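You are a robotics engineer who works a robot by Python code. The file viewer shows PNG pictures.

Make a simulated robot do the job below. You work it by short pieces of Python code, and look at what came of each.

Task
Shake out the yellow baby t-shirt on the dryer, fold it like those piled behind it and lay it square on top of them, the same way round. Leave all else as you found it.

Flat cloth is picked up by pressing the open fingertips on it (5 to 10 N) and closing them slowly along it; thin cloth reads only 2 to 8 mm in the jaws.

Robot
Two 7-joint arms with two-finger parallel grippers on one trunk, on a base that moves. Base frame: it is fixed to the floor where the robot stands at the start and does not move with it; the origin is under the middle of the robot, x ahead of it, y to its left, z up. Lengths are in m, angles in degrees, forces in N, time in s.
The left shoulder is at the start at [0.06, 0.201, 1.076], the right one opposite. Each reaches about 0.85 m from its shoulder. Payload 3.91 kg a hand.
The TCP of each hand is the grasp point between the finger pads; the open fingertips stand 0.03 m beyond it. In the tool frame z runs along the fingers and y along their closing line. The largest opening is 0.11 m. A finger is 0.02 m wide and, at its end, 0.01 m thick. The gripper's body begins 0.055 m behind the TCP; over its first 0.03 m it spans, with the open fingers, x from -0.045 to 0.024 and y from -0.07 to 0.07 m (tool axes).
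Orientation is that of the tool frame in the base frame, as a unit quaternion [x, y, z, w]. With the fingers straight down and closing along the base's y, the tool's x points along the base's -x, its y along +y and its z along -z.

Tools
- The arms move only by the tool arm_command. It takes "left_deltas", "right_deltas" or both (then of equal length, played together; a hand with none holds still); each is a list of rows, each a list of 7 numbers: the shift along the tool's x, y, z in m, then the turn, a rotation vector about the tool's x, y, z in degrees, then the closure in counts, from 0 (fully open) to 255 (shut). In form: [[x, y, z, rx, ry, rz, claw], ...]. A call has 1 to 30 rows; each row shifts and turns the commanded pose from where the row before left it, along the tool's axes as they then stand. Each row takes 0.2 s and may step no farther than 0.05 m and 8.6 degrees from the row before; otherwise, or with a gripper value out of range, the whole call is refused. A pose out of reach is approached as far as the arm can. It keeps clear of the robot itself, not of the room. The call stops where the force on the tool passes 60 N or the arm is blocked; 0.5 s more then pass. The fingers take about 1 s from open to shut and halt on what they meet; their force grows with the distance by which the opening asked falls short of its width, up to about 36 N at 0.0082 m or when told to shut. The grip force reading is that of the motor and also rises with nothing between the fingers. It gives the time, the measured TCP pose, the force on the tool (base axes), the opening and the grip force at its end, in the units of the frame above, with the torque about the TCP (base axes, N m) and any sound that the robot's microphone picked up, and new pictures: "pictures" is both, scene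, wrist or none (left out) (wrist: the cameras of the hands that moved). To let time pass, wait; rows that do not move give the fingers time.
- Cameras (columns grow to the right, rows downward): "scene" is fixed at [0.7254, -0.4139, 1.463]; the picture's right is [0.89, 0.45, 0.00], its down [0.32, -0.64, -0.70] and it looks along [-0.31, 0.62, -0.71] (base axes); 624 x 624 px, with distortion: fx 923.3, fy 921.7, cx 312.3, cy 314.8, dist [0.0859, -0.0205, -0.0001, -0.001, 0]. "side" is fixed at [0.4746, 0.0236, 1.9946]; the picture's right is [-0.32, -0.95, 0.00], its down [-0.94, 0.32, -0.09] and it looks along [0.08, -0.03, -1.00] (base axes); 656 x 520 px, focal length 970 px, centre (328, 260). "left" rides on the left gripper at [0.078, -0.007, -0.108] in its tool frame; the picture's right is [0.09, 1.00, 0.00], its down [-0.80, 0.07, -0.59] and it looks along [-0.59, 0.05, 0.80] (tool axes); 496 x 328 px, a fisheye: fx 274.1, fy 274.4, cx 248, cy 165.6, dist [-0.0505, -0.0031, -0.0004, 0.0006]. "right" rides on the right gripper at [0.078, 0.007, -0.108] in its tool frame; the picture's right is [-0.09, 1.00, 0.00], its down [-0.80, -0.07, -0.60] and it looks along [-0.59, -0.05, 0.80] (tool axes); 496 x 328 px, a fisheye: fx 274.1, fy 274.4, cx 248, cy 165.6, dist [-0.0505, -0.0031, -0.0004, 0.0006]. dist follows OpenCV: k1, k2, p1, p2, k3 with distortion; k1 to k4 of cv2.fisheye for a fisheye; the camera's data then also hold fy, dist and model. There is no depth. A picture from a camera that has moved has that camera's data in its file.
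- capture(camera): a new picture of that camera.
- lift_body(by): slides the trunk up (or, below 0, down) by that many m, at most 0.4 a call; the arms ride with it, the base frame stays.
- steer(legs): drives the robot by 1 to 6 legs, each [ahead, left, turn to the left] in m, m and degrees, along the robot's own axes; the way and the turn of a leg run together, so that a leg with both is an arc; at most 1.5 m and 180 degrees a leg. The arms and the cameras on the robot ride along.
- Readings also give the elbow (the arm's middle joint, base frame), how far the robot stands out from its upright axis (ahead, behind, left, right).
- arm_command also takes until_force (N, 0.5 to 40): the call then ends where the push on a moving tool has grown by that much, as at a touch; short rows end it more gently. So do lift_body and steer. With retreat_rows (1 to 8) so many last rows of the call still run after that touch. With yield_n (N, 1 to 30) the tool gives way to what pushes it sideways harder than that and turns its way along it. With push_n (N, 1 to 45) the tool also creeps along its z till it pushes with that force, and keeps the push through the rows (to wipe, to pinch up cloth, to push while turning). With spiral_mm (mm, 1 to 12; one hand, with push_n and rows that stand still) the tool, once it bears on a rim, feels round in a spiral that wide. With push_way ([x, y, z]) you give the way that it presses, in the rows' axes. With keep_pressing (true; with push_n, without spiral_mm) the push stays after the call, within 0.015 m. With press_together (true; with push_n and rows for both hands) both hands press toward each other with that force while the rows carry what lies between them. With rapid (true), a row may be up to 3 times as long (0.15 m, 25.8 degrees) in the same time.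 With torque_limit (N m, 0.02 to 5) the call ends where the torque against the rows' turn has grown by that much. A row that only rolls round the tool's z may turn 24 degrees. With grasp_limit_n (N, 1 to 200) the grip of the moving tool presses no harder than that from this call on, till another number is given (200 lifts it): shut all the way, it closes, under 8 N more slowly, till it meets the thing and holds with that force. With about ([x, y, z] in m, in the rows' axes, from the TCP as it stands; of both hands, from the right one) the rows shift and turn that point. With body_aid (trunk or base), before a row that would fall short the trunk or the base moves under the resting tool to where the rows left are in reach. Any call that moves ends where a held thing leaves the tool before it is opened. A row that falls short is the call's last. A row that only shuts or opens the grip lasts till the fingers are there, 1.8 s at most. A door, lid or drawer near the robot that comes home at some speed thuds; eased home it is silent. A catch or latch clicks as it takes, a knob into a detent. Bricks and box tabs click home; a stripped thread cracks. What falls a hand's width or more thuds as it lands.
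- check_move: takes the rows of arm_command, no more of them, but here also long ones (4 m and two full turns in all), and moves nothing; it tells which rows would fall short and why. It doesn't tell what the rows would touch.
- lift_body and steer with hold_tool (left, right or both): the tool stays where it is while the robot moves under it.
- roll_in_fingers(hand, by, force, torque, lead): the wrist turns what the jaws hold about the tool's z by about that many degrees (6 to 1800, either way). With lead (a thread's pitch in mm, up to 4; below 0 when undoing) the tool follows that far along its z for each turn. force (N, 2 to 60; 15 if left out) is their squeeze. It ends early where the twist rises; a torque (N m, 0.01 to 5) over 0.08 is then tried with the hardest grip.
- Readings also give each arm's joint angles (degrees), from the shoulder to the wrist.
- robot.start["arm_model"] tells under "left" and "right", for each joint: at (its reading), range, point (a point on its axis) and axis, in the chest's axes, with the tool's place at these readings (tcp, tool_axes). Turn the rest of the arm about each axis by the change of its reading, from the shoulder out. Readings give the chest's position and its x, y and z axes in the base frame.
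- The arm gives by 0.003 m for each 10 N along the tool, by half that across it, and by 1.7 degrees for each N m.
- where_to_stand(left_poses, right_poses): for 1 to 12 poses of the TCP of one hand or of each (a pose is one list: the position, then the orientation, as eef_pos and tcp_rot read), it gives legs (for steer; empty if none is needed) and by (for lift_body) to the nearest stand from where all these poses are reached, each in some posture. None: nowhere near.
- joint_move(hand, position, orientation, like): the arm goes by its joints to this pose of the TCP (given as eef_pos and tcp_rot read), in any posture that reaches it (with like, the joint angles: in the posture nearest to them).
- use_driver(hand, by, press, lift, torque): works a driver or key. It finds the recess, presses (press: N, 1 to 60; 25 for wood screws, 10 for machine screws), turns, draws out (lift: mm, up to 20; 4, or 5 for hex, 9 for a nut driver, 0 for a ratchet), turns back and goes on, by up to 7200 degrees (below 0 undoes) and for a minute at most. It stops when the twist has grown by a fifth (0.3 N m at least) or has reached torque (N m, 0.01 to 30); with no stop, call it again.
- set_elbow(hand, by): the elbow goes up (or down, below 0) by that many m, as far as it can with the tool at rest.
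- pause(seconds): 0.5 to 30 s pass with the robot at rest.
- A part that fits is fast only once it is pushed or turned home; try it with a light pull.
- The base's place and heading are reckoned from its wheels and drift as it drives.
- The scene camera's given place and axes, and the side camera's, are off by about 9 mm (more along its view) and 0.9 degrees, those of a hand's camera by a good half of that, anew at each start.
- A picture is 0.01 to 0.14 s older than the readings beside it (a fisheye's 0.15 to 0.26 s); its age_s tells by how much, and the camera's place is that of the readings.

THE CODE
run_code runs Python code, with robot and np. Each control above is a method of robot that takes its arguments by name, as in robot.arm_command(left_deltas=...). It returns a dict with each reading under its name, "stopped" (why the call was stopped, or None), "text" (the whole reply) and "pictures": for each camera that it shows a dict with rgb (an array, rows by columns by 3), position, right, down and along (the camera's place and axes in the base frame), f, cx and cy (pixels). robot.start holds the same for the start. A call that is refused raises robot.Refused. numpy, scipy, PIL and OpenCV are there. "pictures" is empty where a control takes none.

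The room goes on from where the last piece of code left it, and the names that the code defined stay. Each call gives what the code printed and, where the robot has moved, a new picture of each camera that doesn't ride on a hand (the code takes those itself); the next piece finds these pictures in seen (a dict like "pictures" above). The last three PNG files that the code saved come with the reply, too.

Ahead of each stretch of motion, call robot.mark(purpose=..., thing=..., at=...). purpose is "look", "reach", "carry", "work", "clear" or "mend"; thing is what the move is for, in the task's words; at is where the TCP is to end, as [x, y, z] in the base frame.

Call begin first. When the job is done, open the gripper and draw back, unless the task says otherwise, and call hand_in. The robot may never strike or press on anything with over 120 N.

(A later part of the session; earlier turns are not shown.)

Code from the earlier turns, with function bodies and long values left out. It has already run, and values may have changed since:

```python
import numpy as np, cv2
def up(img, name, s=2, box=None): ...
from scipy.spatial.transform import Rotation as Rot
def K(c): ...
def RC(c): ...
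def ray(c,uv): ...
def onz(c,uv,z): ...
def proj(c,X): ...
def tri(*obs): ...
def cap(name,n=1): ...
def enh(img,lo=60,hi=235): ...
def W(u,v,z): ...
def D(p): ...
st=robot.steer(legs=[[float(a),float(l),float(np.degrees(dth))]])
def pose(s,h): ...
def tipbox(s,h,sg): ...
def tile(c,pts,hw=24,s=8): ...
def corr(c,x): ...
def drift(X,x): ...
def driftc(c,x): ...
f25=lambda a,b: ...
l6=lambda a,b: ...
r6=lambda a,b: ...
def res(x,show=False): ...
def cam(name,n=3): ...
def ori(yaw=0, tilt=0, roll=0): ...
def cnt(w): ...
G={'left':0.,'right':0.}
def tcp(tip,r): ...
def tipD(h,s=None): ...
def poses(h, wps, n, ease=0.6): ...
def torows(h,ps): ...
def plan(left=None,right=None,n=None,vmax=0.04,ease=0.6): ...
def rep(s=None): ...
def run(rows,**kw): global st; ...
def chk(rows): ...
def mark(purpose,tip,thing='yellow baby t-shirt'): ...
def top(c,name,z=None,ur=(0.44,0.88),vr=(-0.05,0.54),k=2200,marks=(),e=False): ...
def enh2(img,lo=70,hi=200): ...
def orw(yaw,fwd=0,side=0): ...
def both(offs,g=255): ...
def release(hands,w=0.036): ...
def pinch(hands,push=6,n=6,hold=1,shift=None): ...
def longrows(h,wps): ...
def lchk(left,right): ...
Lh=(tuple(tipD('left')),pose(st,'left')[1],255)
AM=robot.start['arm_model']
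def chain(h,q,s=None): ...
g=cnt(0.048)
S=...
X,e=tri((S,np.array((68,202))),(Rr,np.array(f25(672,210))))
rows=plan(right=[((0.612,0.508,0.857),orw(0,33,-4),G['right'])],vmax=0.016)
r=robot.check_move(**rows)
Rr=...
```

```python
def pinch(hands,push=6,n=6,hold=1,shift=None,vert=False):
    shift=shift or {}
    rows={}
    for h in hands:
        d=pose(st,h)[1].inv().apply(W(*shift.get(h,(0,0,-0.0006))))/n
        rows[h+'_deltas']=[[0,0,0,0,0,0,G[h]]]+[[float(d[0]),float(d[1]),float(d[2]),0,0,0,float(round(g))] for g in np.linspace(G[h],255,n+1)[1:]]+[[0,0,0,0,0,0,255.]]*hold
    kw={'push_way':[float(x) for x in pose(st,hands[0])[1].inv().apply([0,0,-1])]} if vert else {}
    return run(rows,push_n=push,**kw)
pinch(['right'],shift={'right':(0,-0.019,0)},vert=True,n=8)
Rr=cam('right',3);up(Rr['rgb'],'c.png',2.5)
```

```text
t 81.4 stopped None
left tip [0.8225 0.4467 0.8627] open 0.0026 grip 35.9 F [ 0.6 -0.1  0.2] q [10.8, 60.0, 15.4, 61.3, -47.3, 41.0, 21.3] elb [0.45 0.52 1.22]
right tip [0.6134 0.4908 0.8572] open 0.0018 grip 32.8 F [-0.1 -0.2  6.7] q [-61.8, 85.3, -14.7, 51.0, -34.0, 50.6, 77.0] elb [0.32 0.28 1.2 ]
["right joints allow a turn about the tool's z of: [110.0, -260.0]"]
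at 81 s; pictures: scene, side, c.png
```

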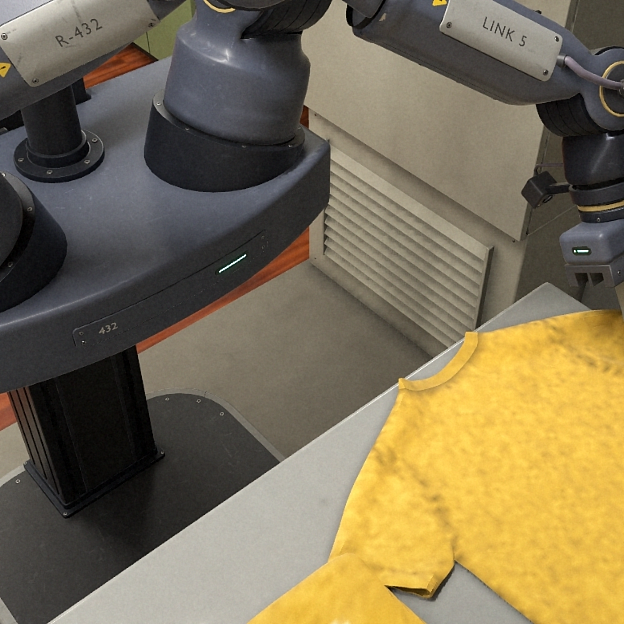

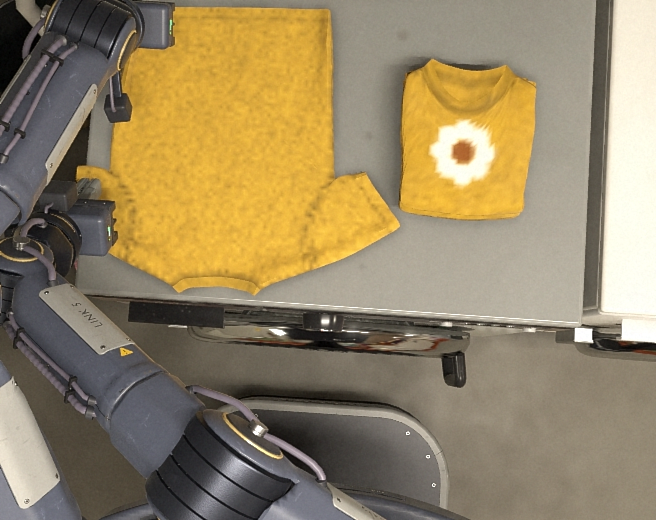

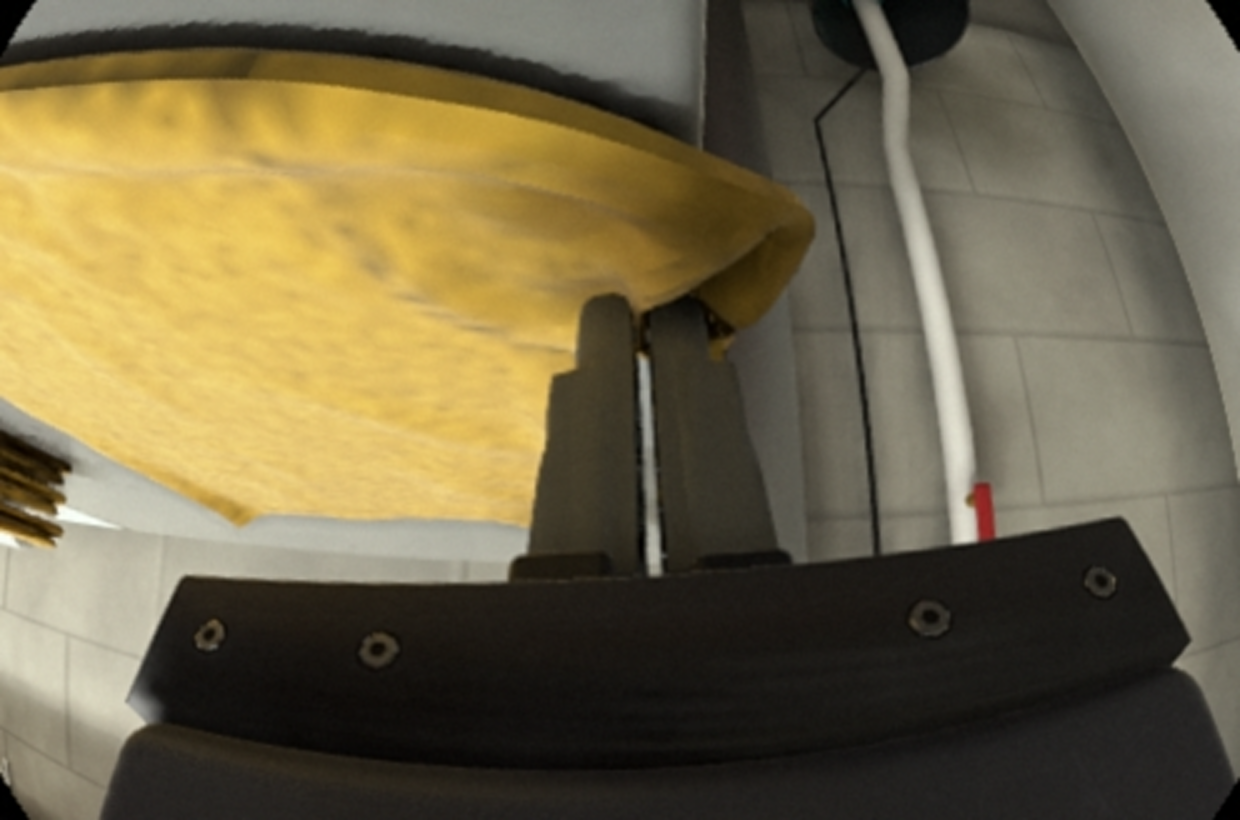

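```python
rows=plan(right=[((0.613,0.478,0.882),orw(0,34,2),255,0.2),((0.613,0.44,0.905),orw(0,34,12),255,0.42),((0.613,0.385,0.903),orw(0,29,22),255,0.7),((0.613,0.345,0.88),orw(0,24,28),255,0.9),((0.613,0.335,0.871),orw(0,22,30),255,1)],
          left=[((0.8225,0.443,0.873),orw(0,24,2),255,0.2),((0.8225,0.425,0.885),orw(0,24,7),255,0.42),((0.8235,0.402,0.883),orw(0,25,15),255,0.7),((0.8245,0.386,0.872),orw(0,26,22),255,0.9),((0.8245,0.382,0.866),orw(0,26,24),255,1)],vmax=0.018,ease=0.4)
r=robot.check_move(**rows);print(len(rows['left_deltas']),r['text'])
if 'every row is in reach' in r['text']:
    mark('work',(0.613,0.335,0.871))
    run(rows)
    L=cam('left',3);up(L['rgb'],'b.png',2);Rr=cam('right',3);up(Rr['rgb'],'c.png',2)
    S=cam('side',3);top(S,'a.png',z=0.858,vr=(0.0,0.58))
```

```text
16 every row is in reach
t 85.6 stopped None
left tip [0.8243 0.382  0.8657] open 0.0024 grip 36.0 F [0.4 0.1 0.5] q [-11.8, 68.3, -1.8, 57.6, -63.3, 52.2, 47.8] elb [0.47 0.39 1.22]
right tip [0.613  0.3326 0.8683] open 0.0018 grip 32.8 F [ 0.2 -0.7  0. ] q [-26.7, 55.1, 1.5, 99.9, -42.7, 1.8, 65.5] elb [0.41 0.06 1.3 ]
["left joints allow a turn about the tool's z of: [220.0, -160.0]", "right joints allow a turn about the tool's z of: [220.0, -270.0]"]
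at 86 s; pictures: scene, side, b.png, c.png, a.png
```

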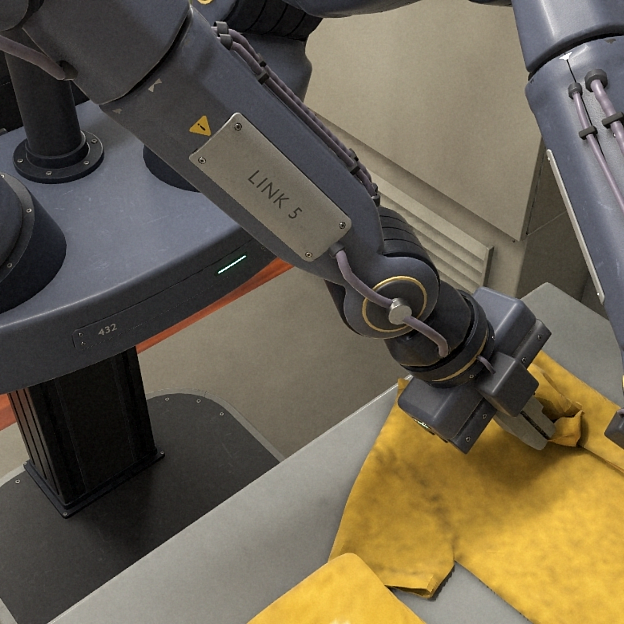

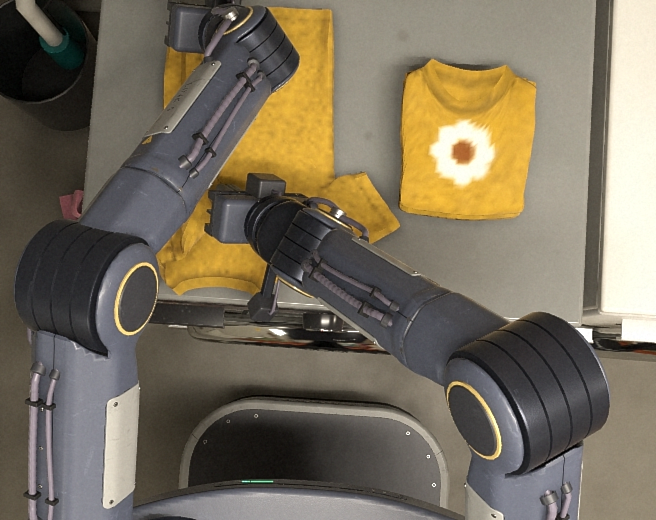

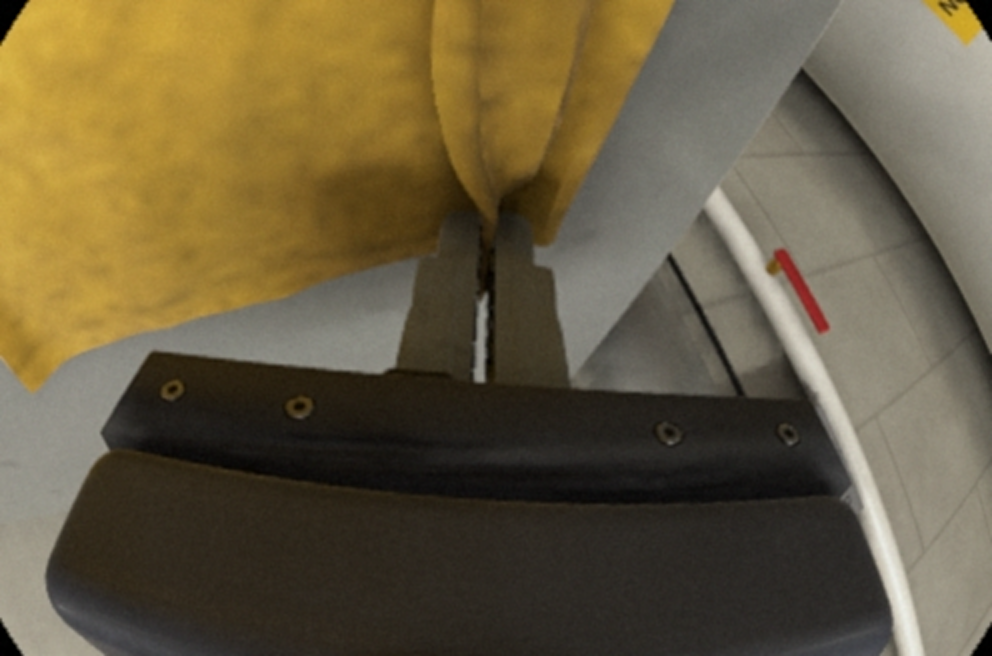

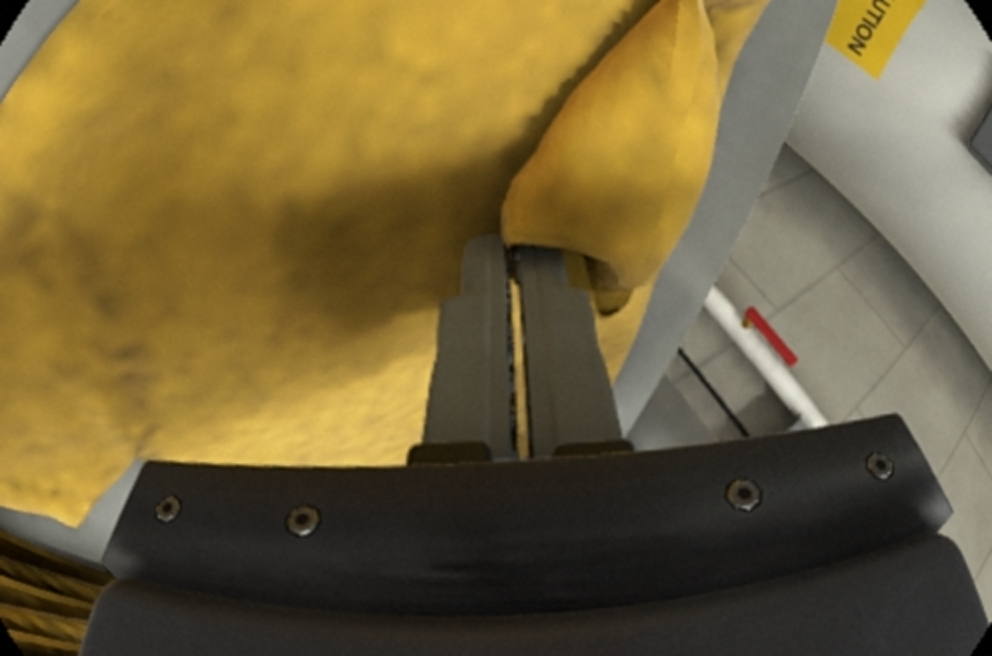

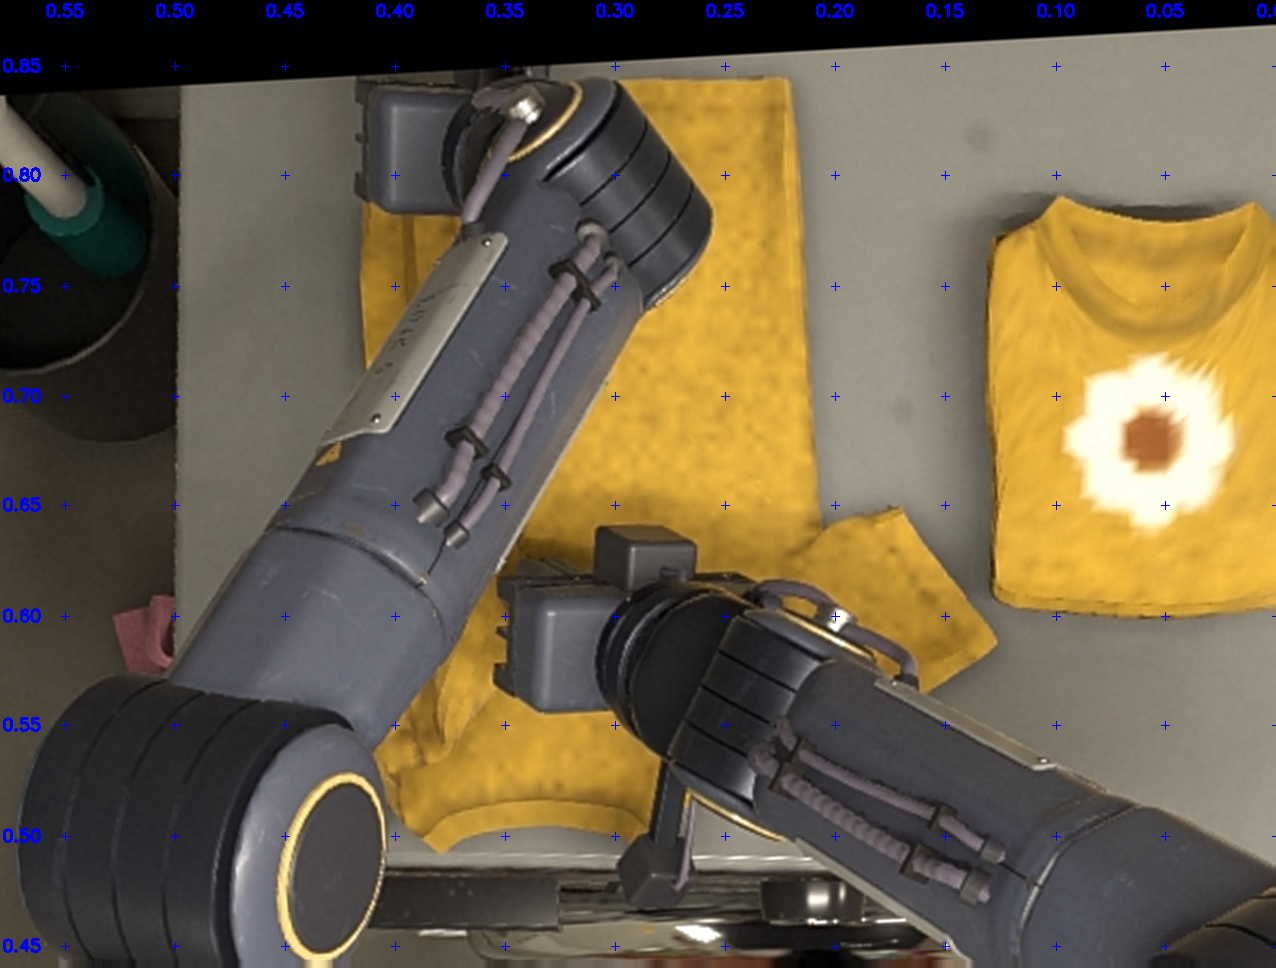

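```python
C=cam('scene',5);S=cam('side',5)
up(C['rgb'],'a.png',8,(490,330,624,490));up(S['rgb'],'b.png',9,(140,180,260,305))
print(D(onz(L,[(555/2,243/2),(670/2,5/2),(433/2,60/2)],0.858)))
```

```text
[[0.8452 0.4149 0.858 ]
 [0.7467 0.4168 0.858 ]
 [0.7623 0.362  0.858 ]]
at 86 s; pictures: a.png, b.png
```

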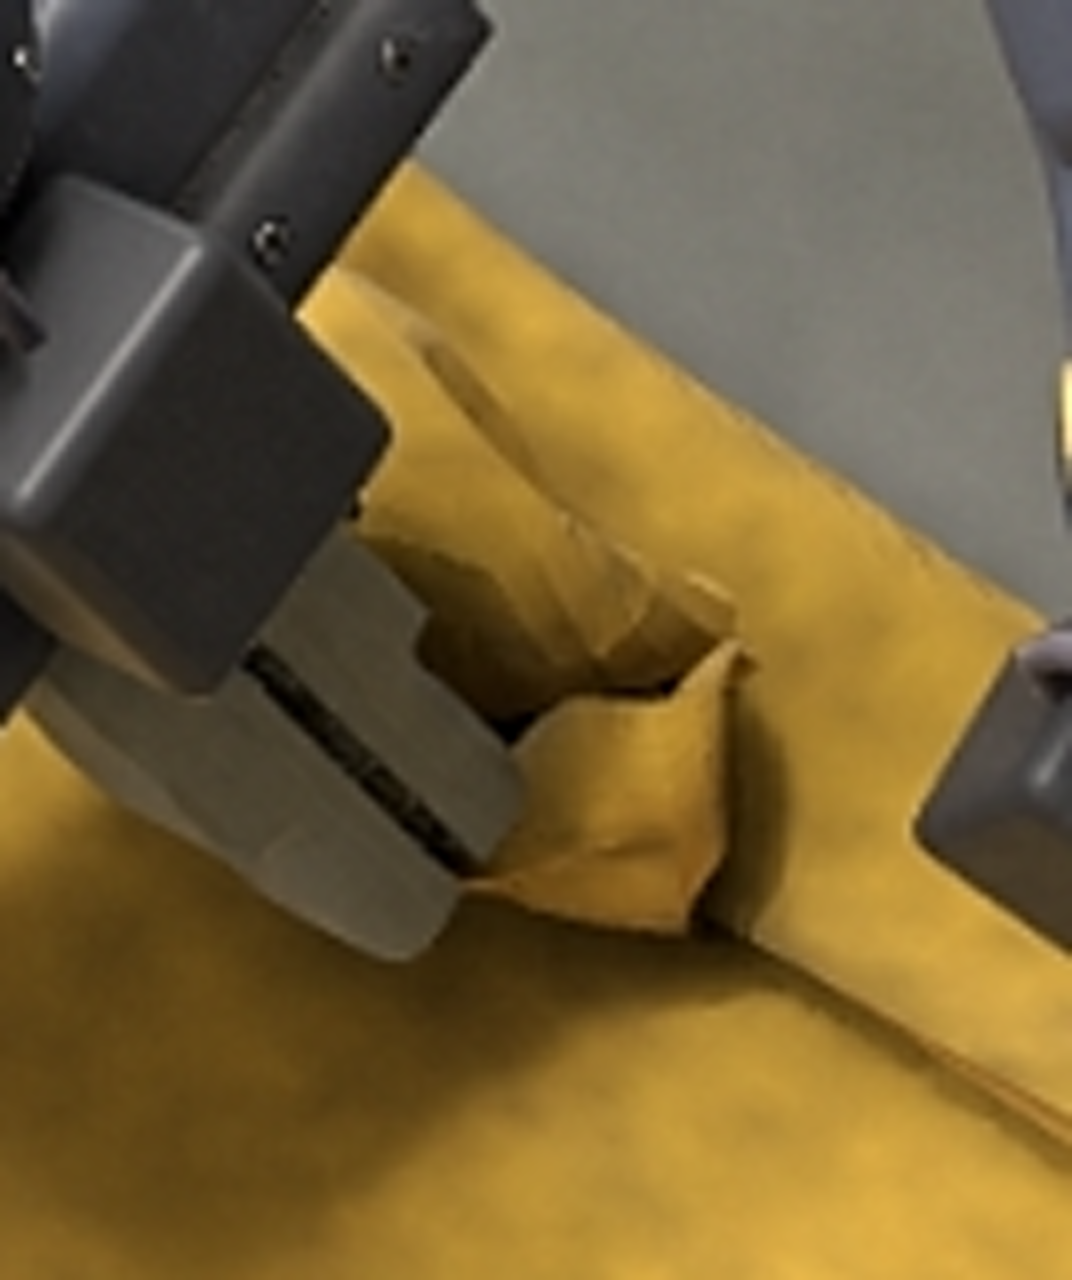

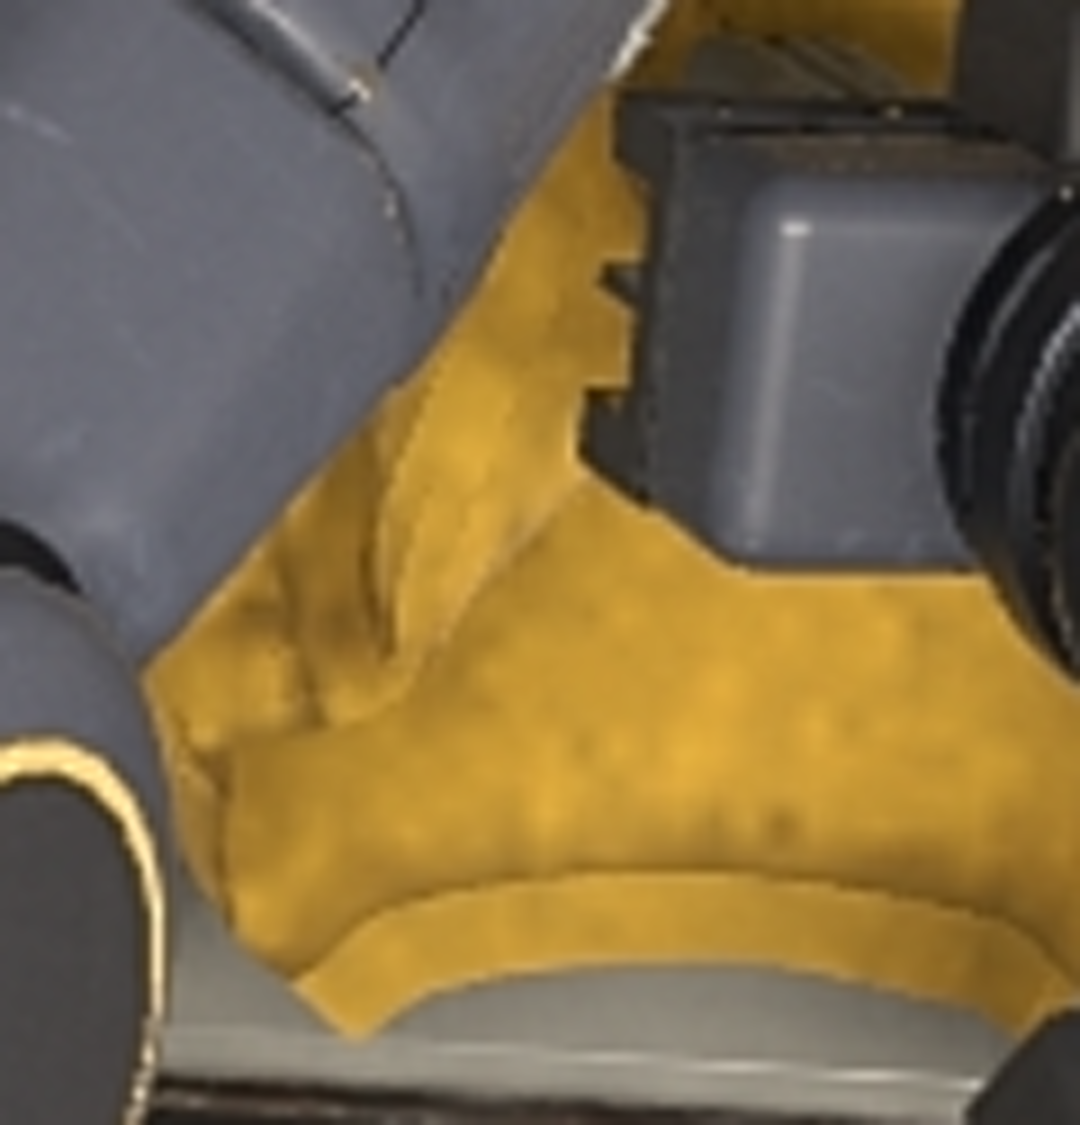

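```python
mark('clear',(0.60,0.30,0.91))
release(['left','right'],0.018)
g=cnt(0.018)
rows=plan(right=[((0.603,0.305,0.893),orw(0,22,28),g,0.2),((0.66,0.24,0.93),orw(0,24,14),cnt(0.028),0.55),((0.815,0.223,0.89),orw(2,26,0),cnt(0.036),1)],
          left=[((0.818,0.366,0.885),orw(0,26,22),g,0.2),((0.77,0.385,0.94),orw(0,18,8),cnt(0.028),0.55),((0.65,0.39,0.965),orw(0,5,-6),cnt(0.036),1)],vmax=0.04)
r=robot.check_move(**rows);print(len(rows['left_deltas']),r['text'])
if 'every row is in reach' in r['text']:
    mark('reach',(0.828,0.223,0.855))
    run(rows)
    L=cam('left',3);up(L['rgb'],'b.png',2.5);Rr=cam('right',3);up(Rr['rgb'],'c.png',2)
    S=cam('side',3);top(S,'a.png',z=0.858,vr=(0.0,0.58))
```

```text
t 86.4 stopped None
left tip [0.824  0.3821 0.8657] open 0.0184 grip 0.0 F [0.1 0.  0.2] q [-11.8, 68.2, -1.7, 57.7, -63.2, 52.2, 47.7] elb [0.47 0.39 1.22]
right tip [0.6127 0.3328 0.8687] open 0.0178 grip 0.1 F [-0.5 -0.6  0.2] q [-26.7, 55.0, 1.6, 100.0, -42.6, 1.9, 65.5] elb [0.41 0.06 1.3 ]
["left joints allow a turn about the tool's z of: [220.0, -160.0]", "right joints allow a turn about the tool's z of: [220.0, -270.0]"]
11 every row is in reach
t 89.1 stopped None
left tip [0.65   0.3906 0.9646] open 0.0348 grip 0.2 F [ 0.6 -0.2  0. ] q [9.3, 36.6, 21.4, 85.7, -31.8, 60.3, 23.2] elb [0.37 0.54 1.32]
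right tip [0.8153 0.2226 0.888 ] open 0.0348 grip 0.1 F [ 0.  -0.9  0.1] q [-18.7, 70.8, 5.9, 50.4, -44.4, 48.2, 40.3] elb [0.47 0.07 1.22]
["left joints allow a turn about the tool's z of: [210.0, -210.0]", "right joints allow a turn about the tool's z of: [160.0, -220.0]"]
at 89 s; pictures: scene, side, b.png, c.png, a.png
```

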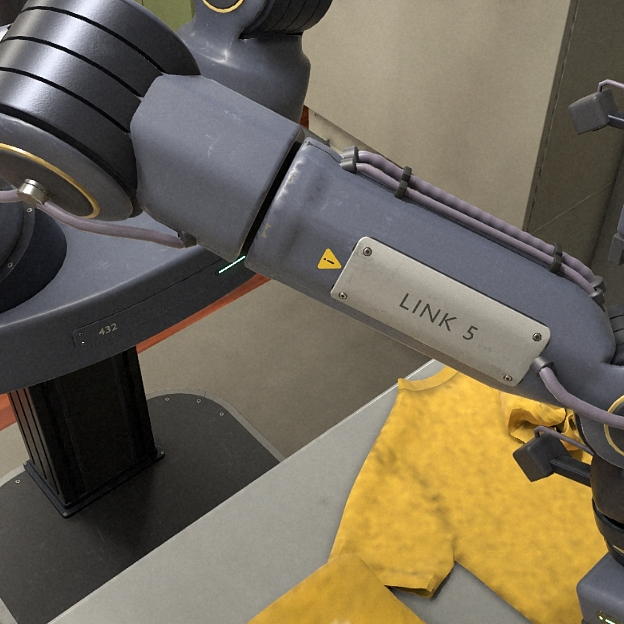

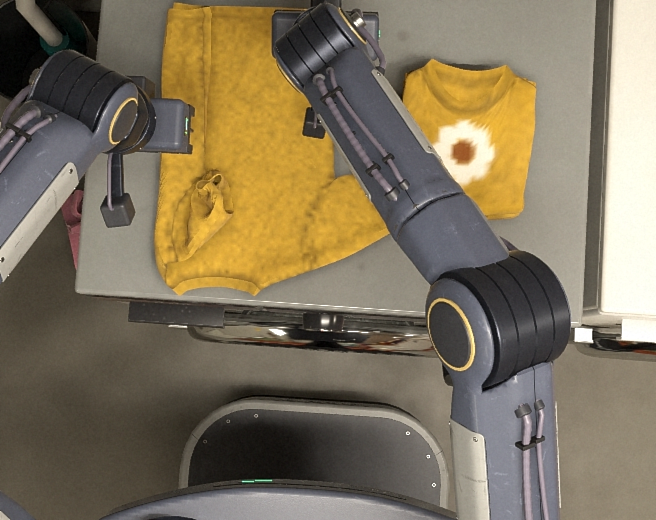

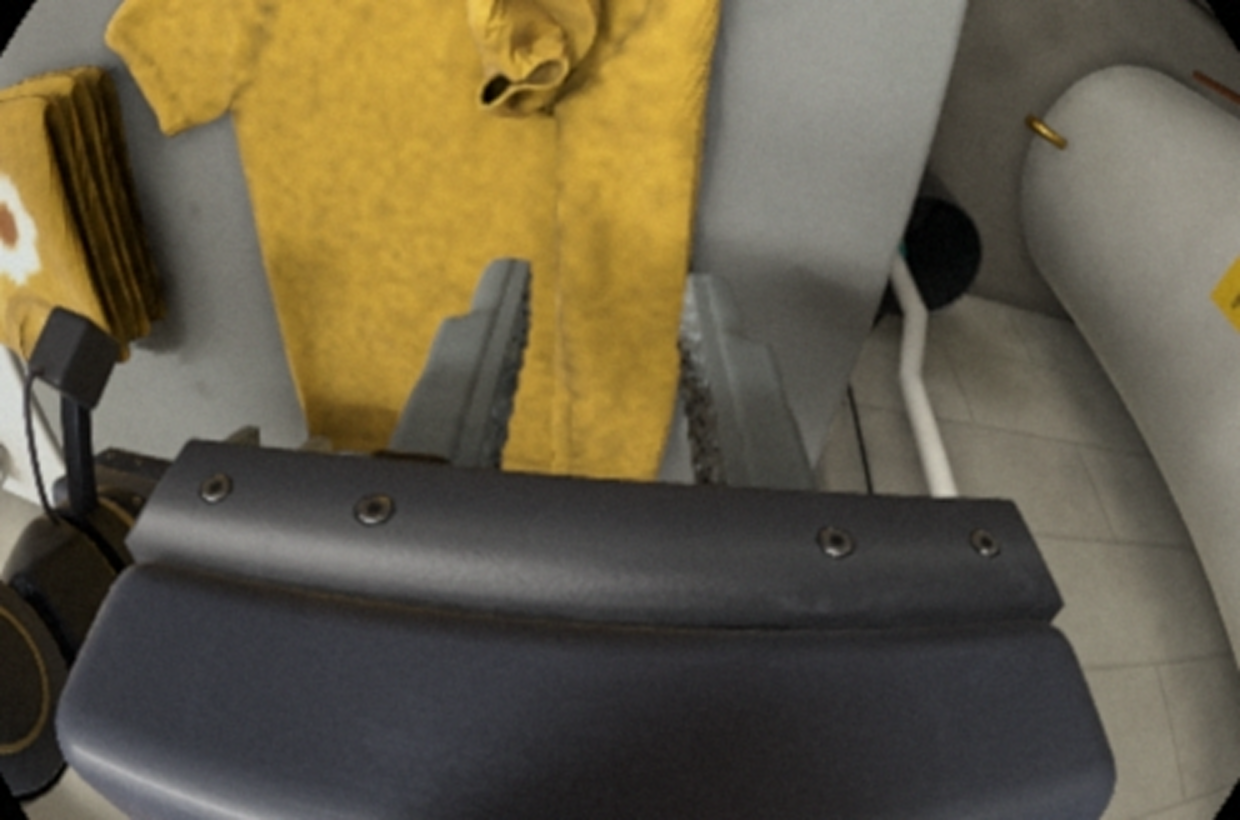

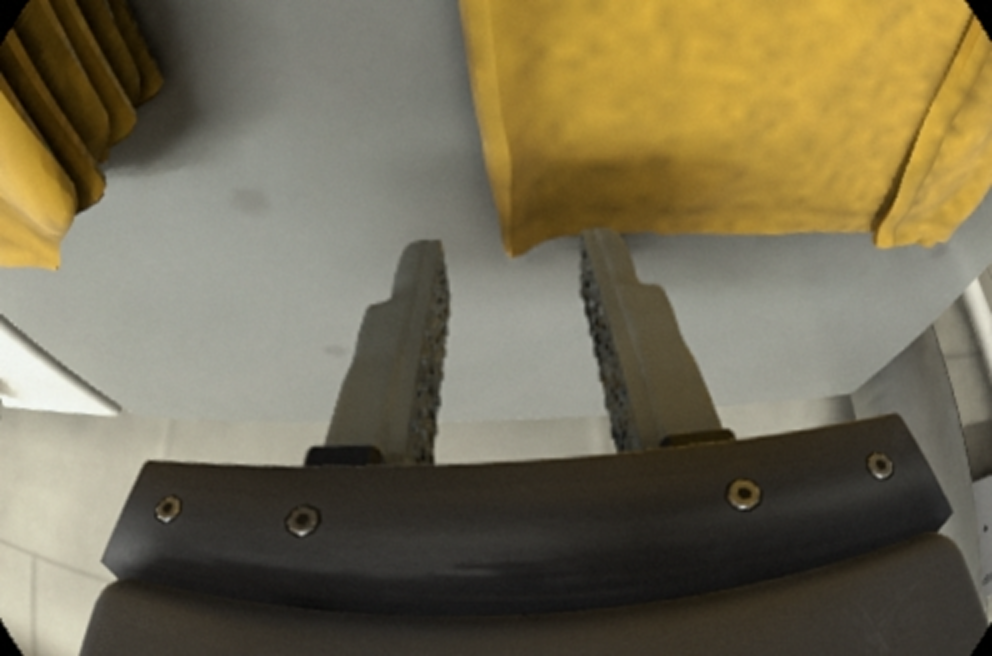

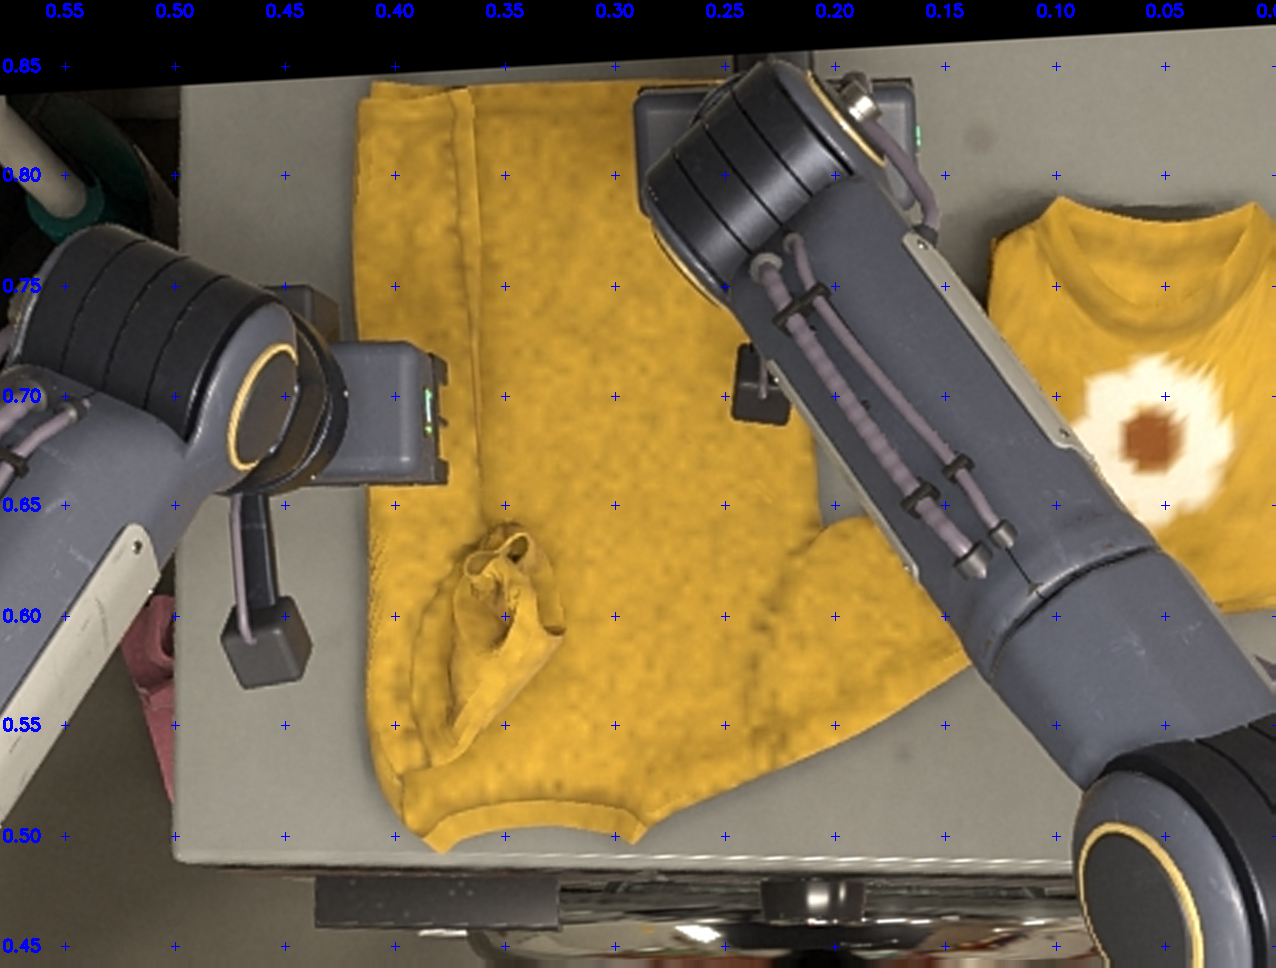

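```python
C=cam('scene',8);S=cam('side',8);L=cam('left',8)
up(C['rgb'],'a.png',10,(490,380,600,470));up(S['rgb'],'b.png',10,(150,160,250,280));up(L['rgb'],'c.png',12,(175,0,255,60))
```

```text
at 89 s; pictures: a.png, b.png, c.png
```

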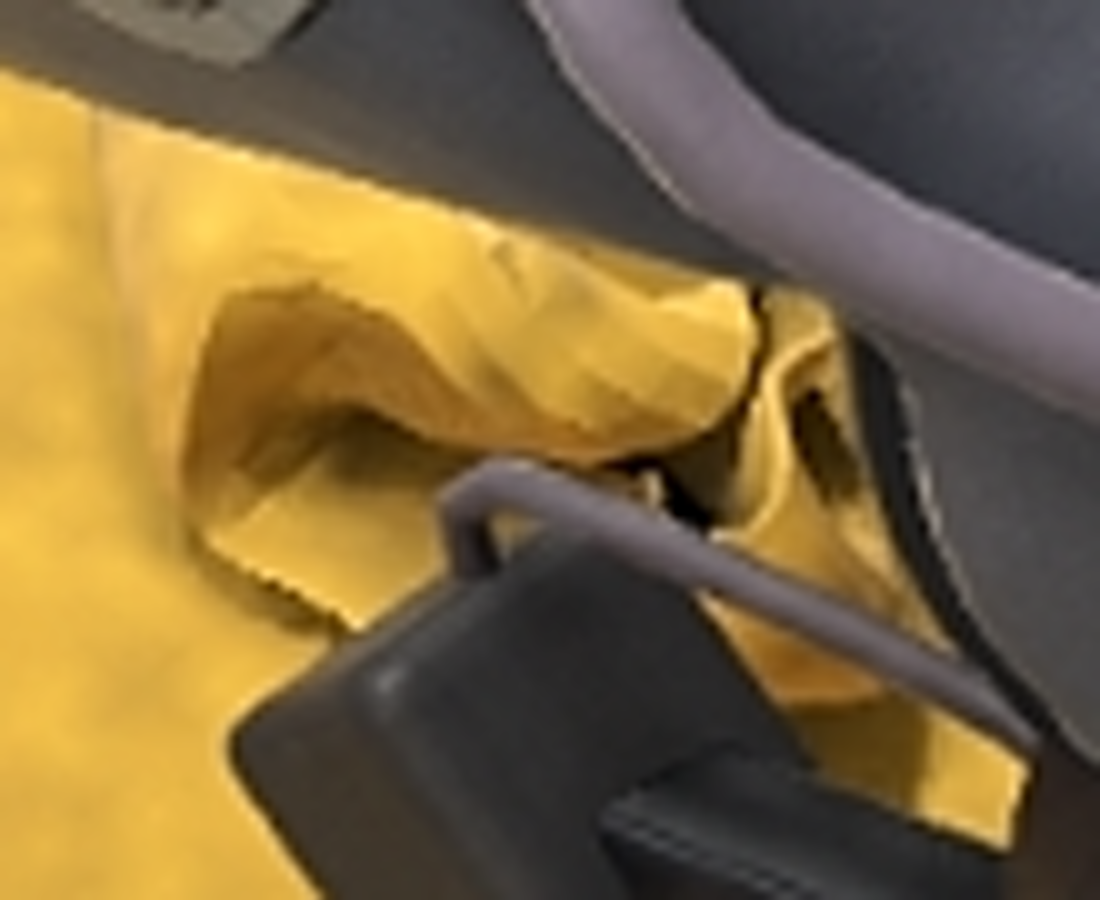

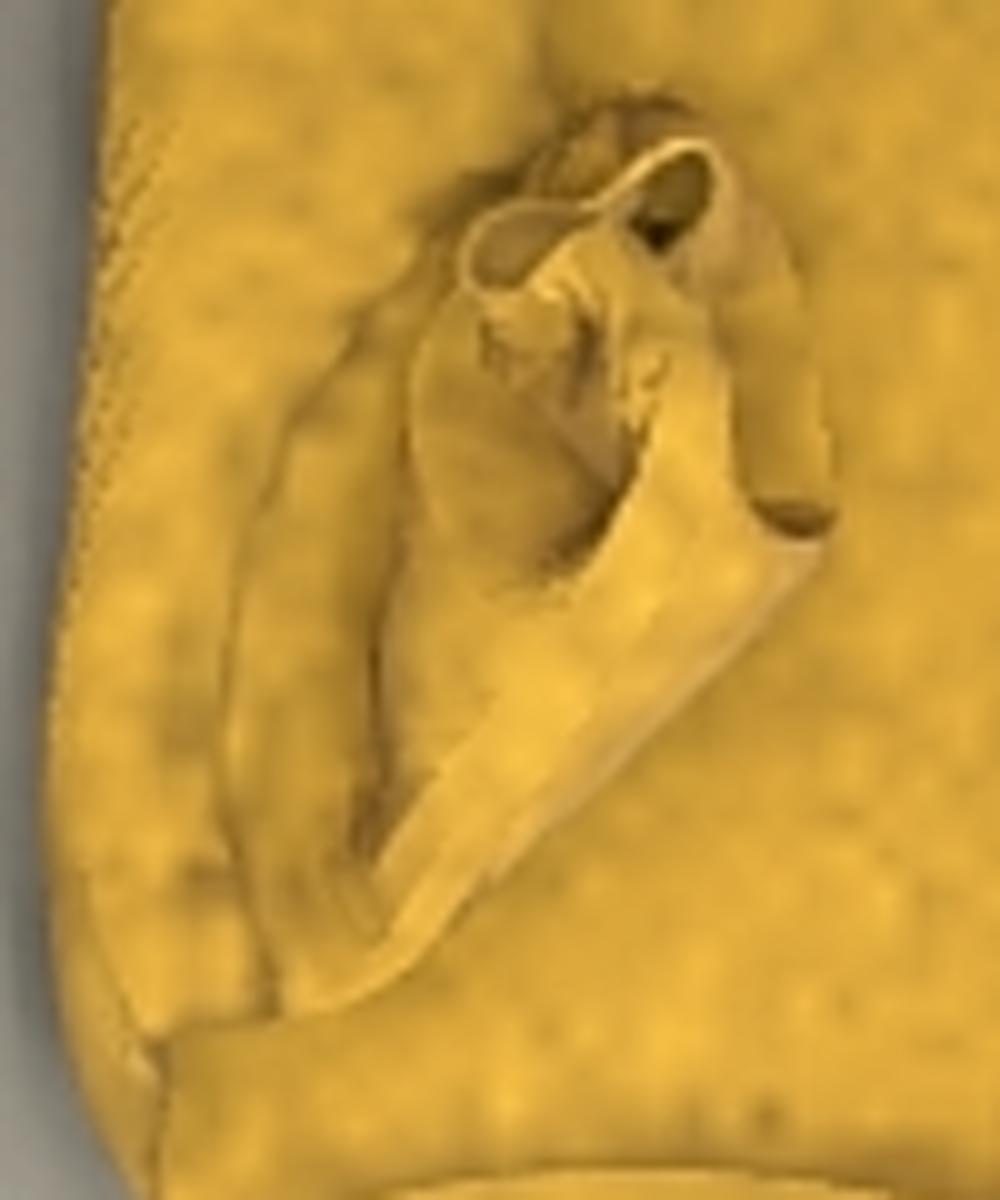

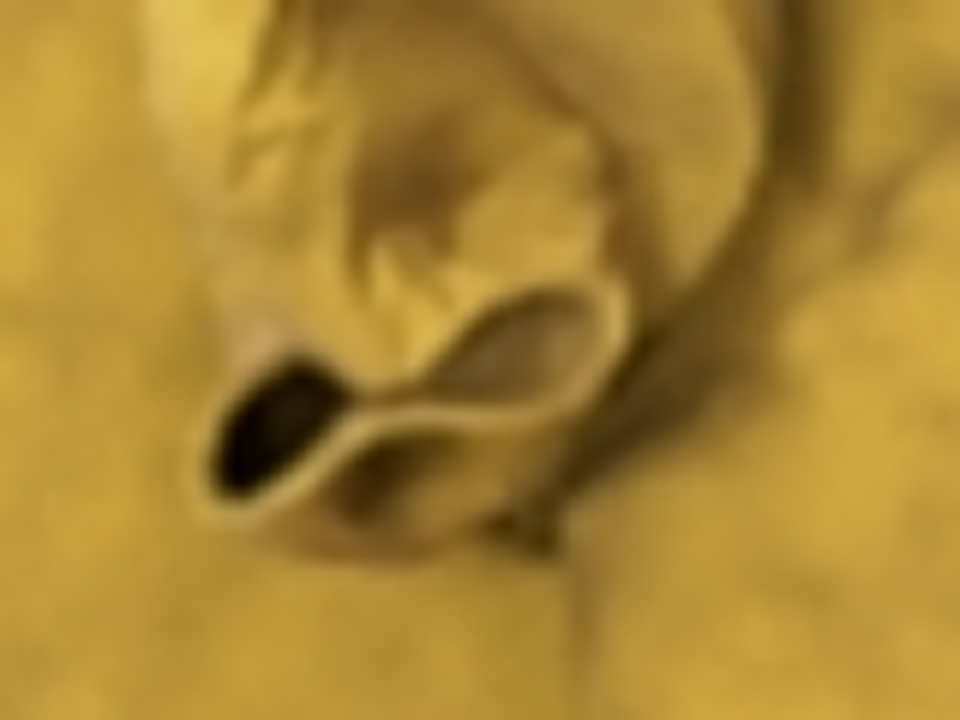

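```python
s10=lambda a,b:np.array((150+a/10-0.45,160+b/10-0.45)); l12=lambda a,b:np.array((175+a/12-0.46,b/12-0.46)); c10=lambda a,b:np.array((490+a/10-0.45,380+b/10-0.45))
for nm,o in (('loop R',[(S,s10(710,145)),(L,l12(215,510))]),('loop L',[(S,s10(465,270)),(L,l12(622,305))]),('waist',[(S,s10(600,205)),(L,l12(370,415))]),
   ('near rim',[(S,s10(830,530)),(C,c10(185,510))]),('upper rim',[(S,s10(735,470)),(C,c10(420,330))]),('loop L2',[(S,s10(465,270)),(C,c10(745,290))]),('armpit',[(S,s10(545,95)),(L,l12(555,550))])):
    X,e=tri(*o);print(nm,D(X),e)
```

```text
loop R [0.6312 0.3372 0.8819] [array([0.4, 1.6]), array([0.4, 2. ])]
loop L [0.6151 0.3648 0.8801] [array([0.3, 1.8]), array([0.2, 2.5])]
waist [0.6228 0.349  0.8852] [array([0.3, 1.7]), array([0.4, 2.3])]
near rim [0.5922 0.3233 0.8584] [array([0.2, 0.2]), array([ 0.3, -0. ])]
upper rim [0.5984 0.3349 0.8784] [array([-1.7, -2.2]), array([-4.1,  0. ])]
loop L2 [0.6158 0.3641 0.8764] [array([1.3, 1.8]), array([ 3.2, -0.1])]
armpit [0.6388 0.3587 0.8645] [array([0.7, 2. ]), array([0.7, 2.5])]
at 89 s; pictures: none, as the robot has not moved
```

```python
g=cnt(0.034)
rows=plan(left=[((0.605,0.35,0.915),orw(-32,6,-4),g),((0.594,0.342,0.868),orw(-37,5,-4),g)],vmax=0.03)
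r=robot.check_move(**rows);print(len(rows['left_deltas']),r['text'])
if 'every row is in reach' in r['text']:
    mark('mend',(0.594,0.342,0.868))
    run(rows)
    L=cam('left',3);up(L['rgb'],'b.png',5,(150,50,350,200))
    run({'left_deltas':[[0,0,0,0,0,0,255.]]})
    L=cam('left',3);up(L['rgb'],'c.png',5,(150,50,350,200))
```

```text
7 every row is in reach
t 91.4 stopped None
left tip [0.5946 0.3413 0.8677] open 0.0308 grip 0.1 F [0.3 0.  0.2] q [8.4, 43.1, 22.6, 101.9, -47.8, 45.1, 7.6] elb [0.4  0.53 1.3 ]
right tip [0.815  0.2226 0.8883] open 0.0348 grip 0.0 F [-0.1 -0.7  0.1] q [-18.8, 70.7, 5.9, 50.7, -44.5, 48.0, 40.5] elb [0.47 0.07 1.22]
["left joints allow a turn about the tool's z of: [190.0, -250.0]"]
t 96.6 stopped None
left tip [0.5948 0.3417 0.8677] open 0.003 grip 11.7 F [0.3 0.1 0.1] q [8.2, 43.1, 22.4, 101.9, -47.9, 45.1, 7.8] elb [0.4  0.53 1.3 ]
right tip [0.815  0.2227 0.8883] open 0.0348 grip 0.1 F [-0.1 -0.4  0. ] q [-18.8, 70.7, 5.9, 50.7, -44.5, 48.0, 40.5] elb [0.47 0.07 1.22]
["left joints allow a turn about the tool's z of: [190.0, -250.0]"]
at 97 s; pictures: scene, side, b.png, c.png
```

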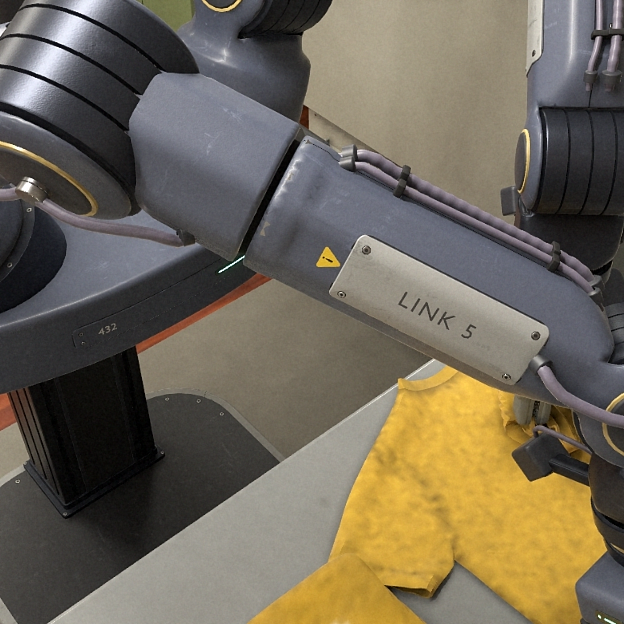

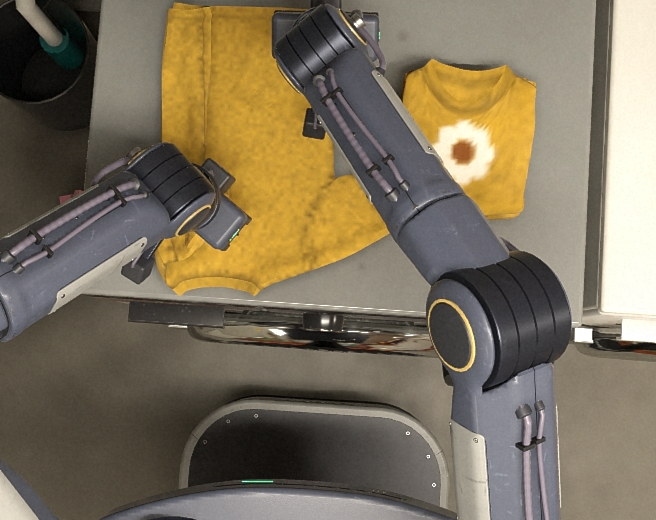

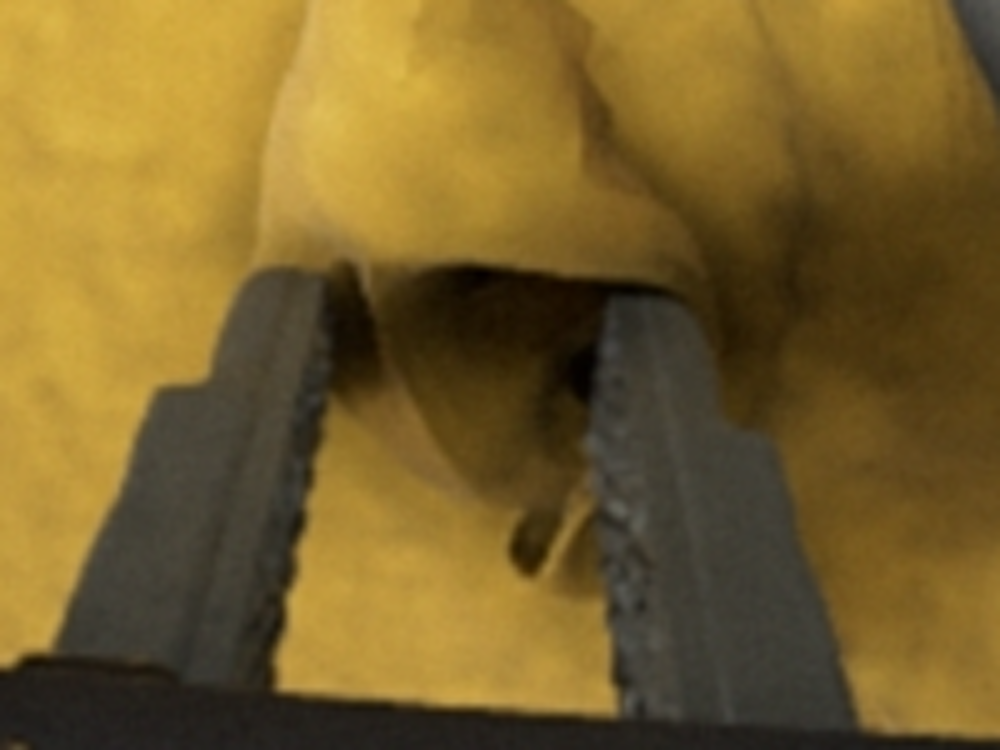

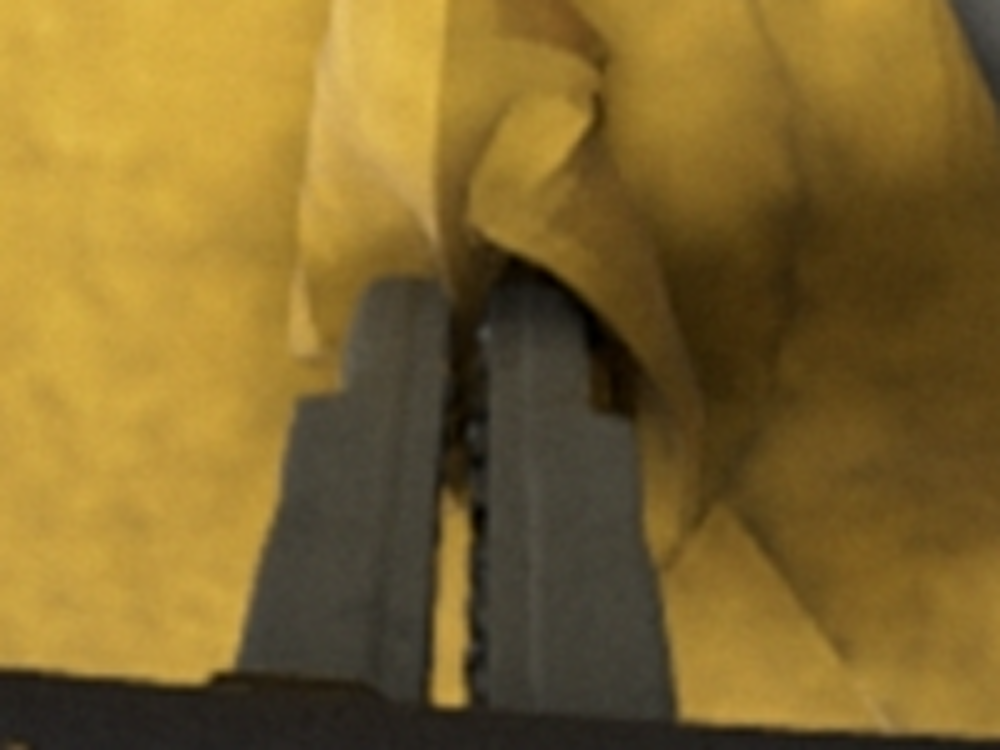

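```python
rows=plan(left=[((0.592,0.322,0.873),orw(-48,5,-4),255),((0.587,0.299,0.868),orw(-58,5,-4),255)],vmax=0.012)
mark('mend',(0.587,0.299,0.868))
run(rows)
L=cam('left',3);up(L['rgb'],'b.png',2.5)
S=cam('side',3);top(S,'a.png',z=0.858,vr=(0.15,0.5),ur=(0.46,0.72),k=3600)
```

```text
t 98.0 stopped None
left tip [0.5866 0.2984 0.8685] open 0.003 grip 11.5 F [ 0.7 -0.1  0.1] q [4.5, 45.9, 25.5, 101.9, -51.8, 47.0, -4.1] elb [0.41 0.51 1.29]
right tip [0.815  0.2225 0.8881] open 0.0348 grip 0.1 F [-0.4 -0.7  0. ] q [-18.8, 70.7, 5.9, 50.7, -44.5, 48.0, 40.5] elb [0.47 0.07 1.22]
["left joints allow a turn about the tool's z of: [180.0, -260.0]"]
at 98 s; pictures: scene, side, b.png, a.png
```

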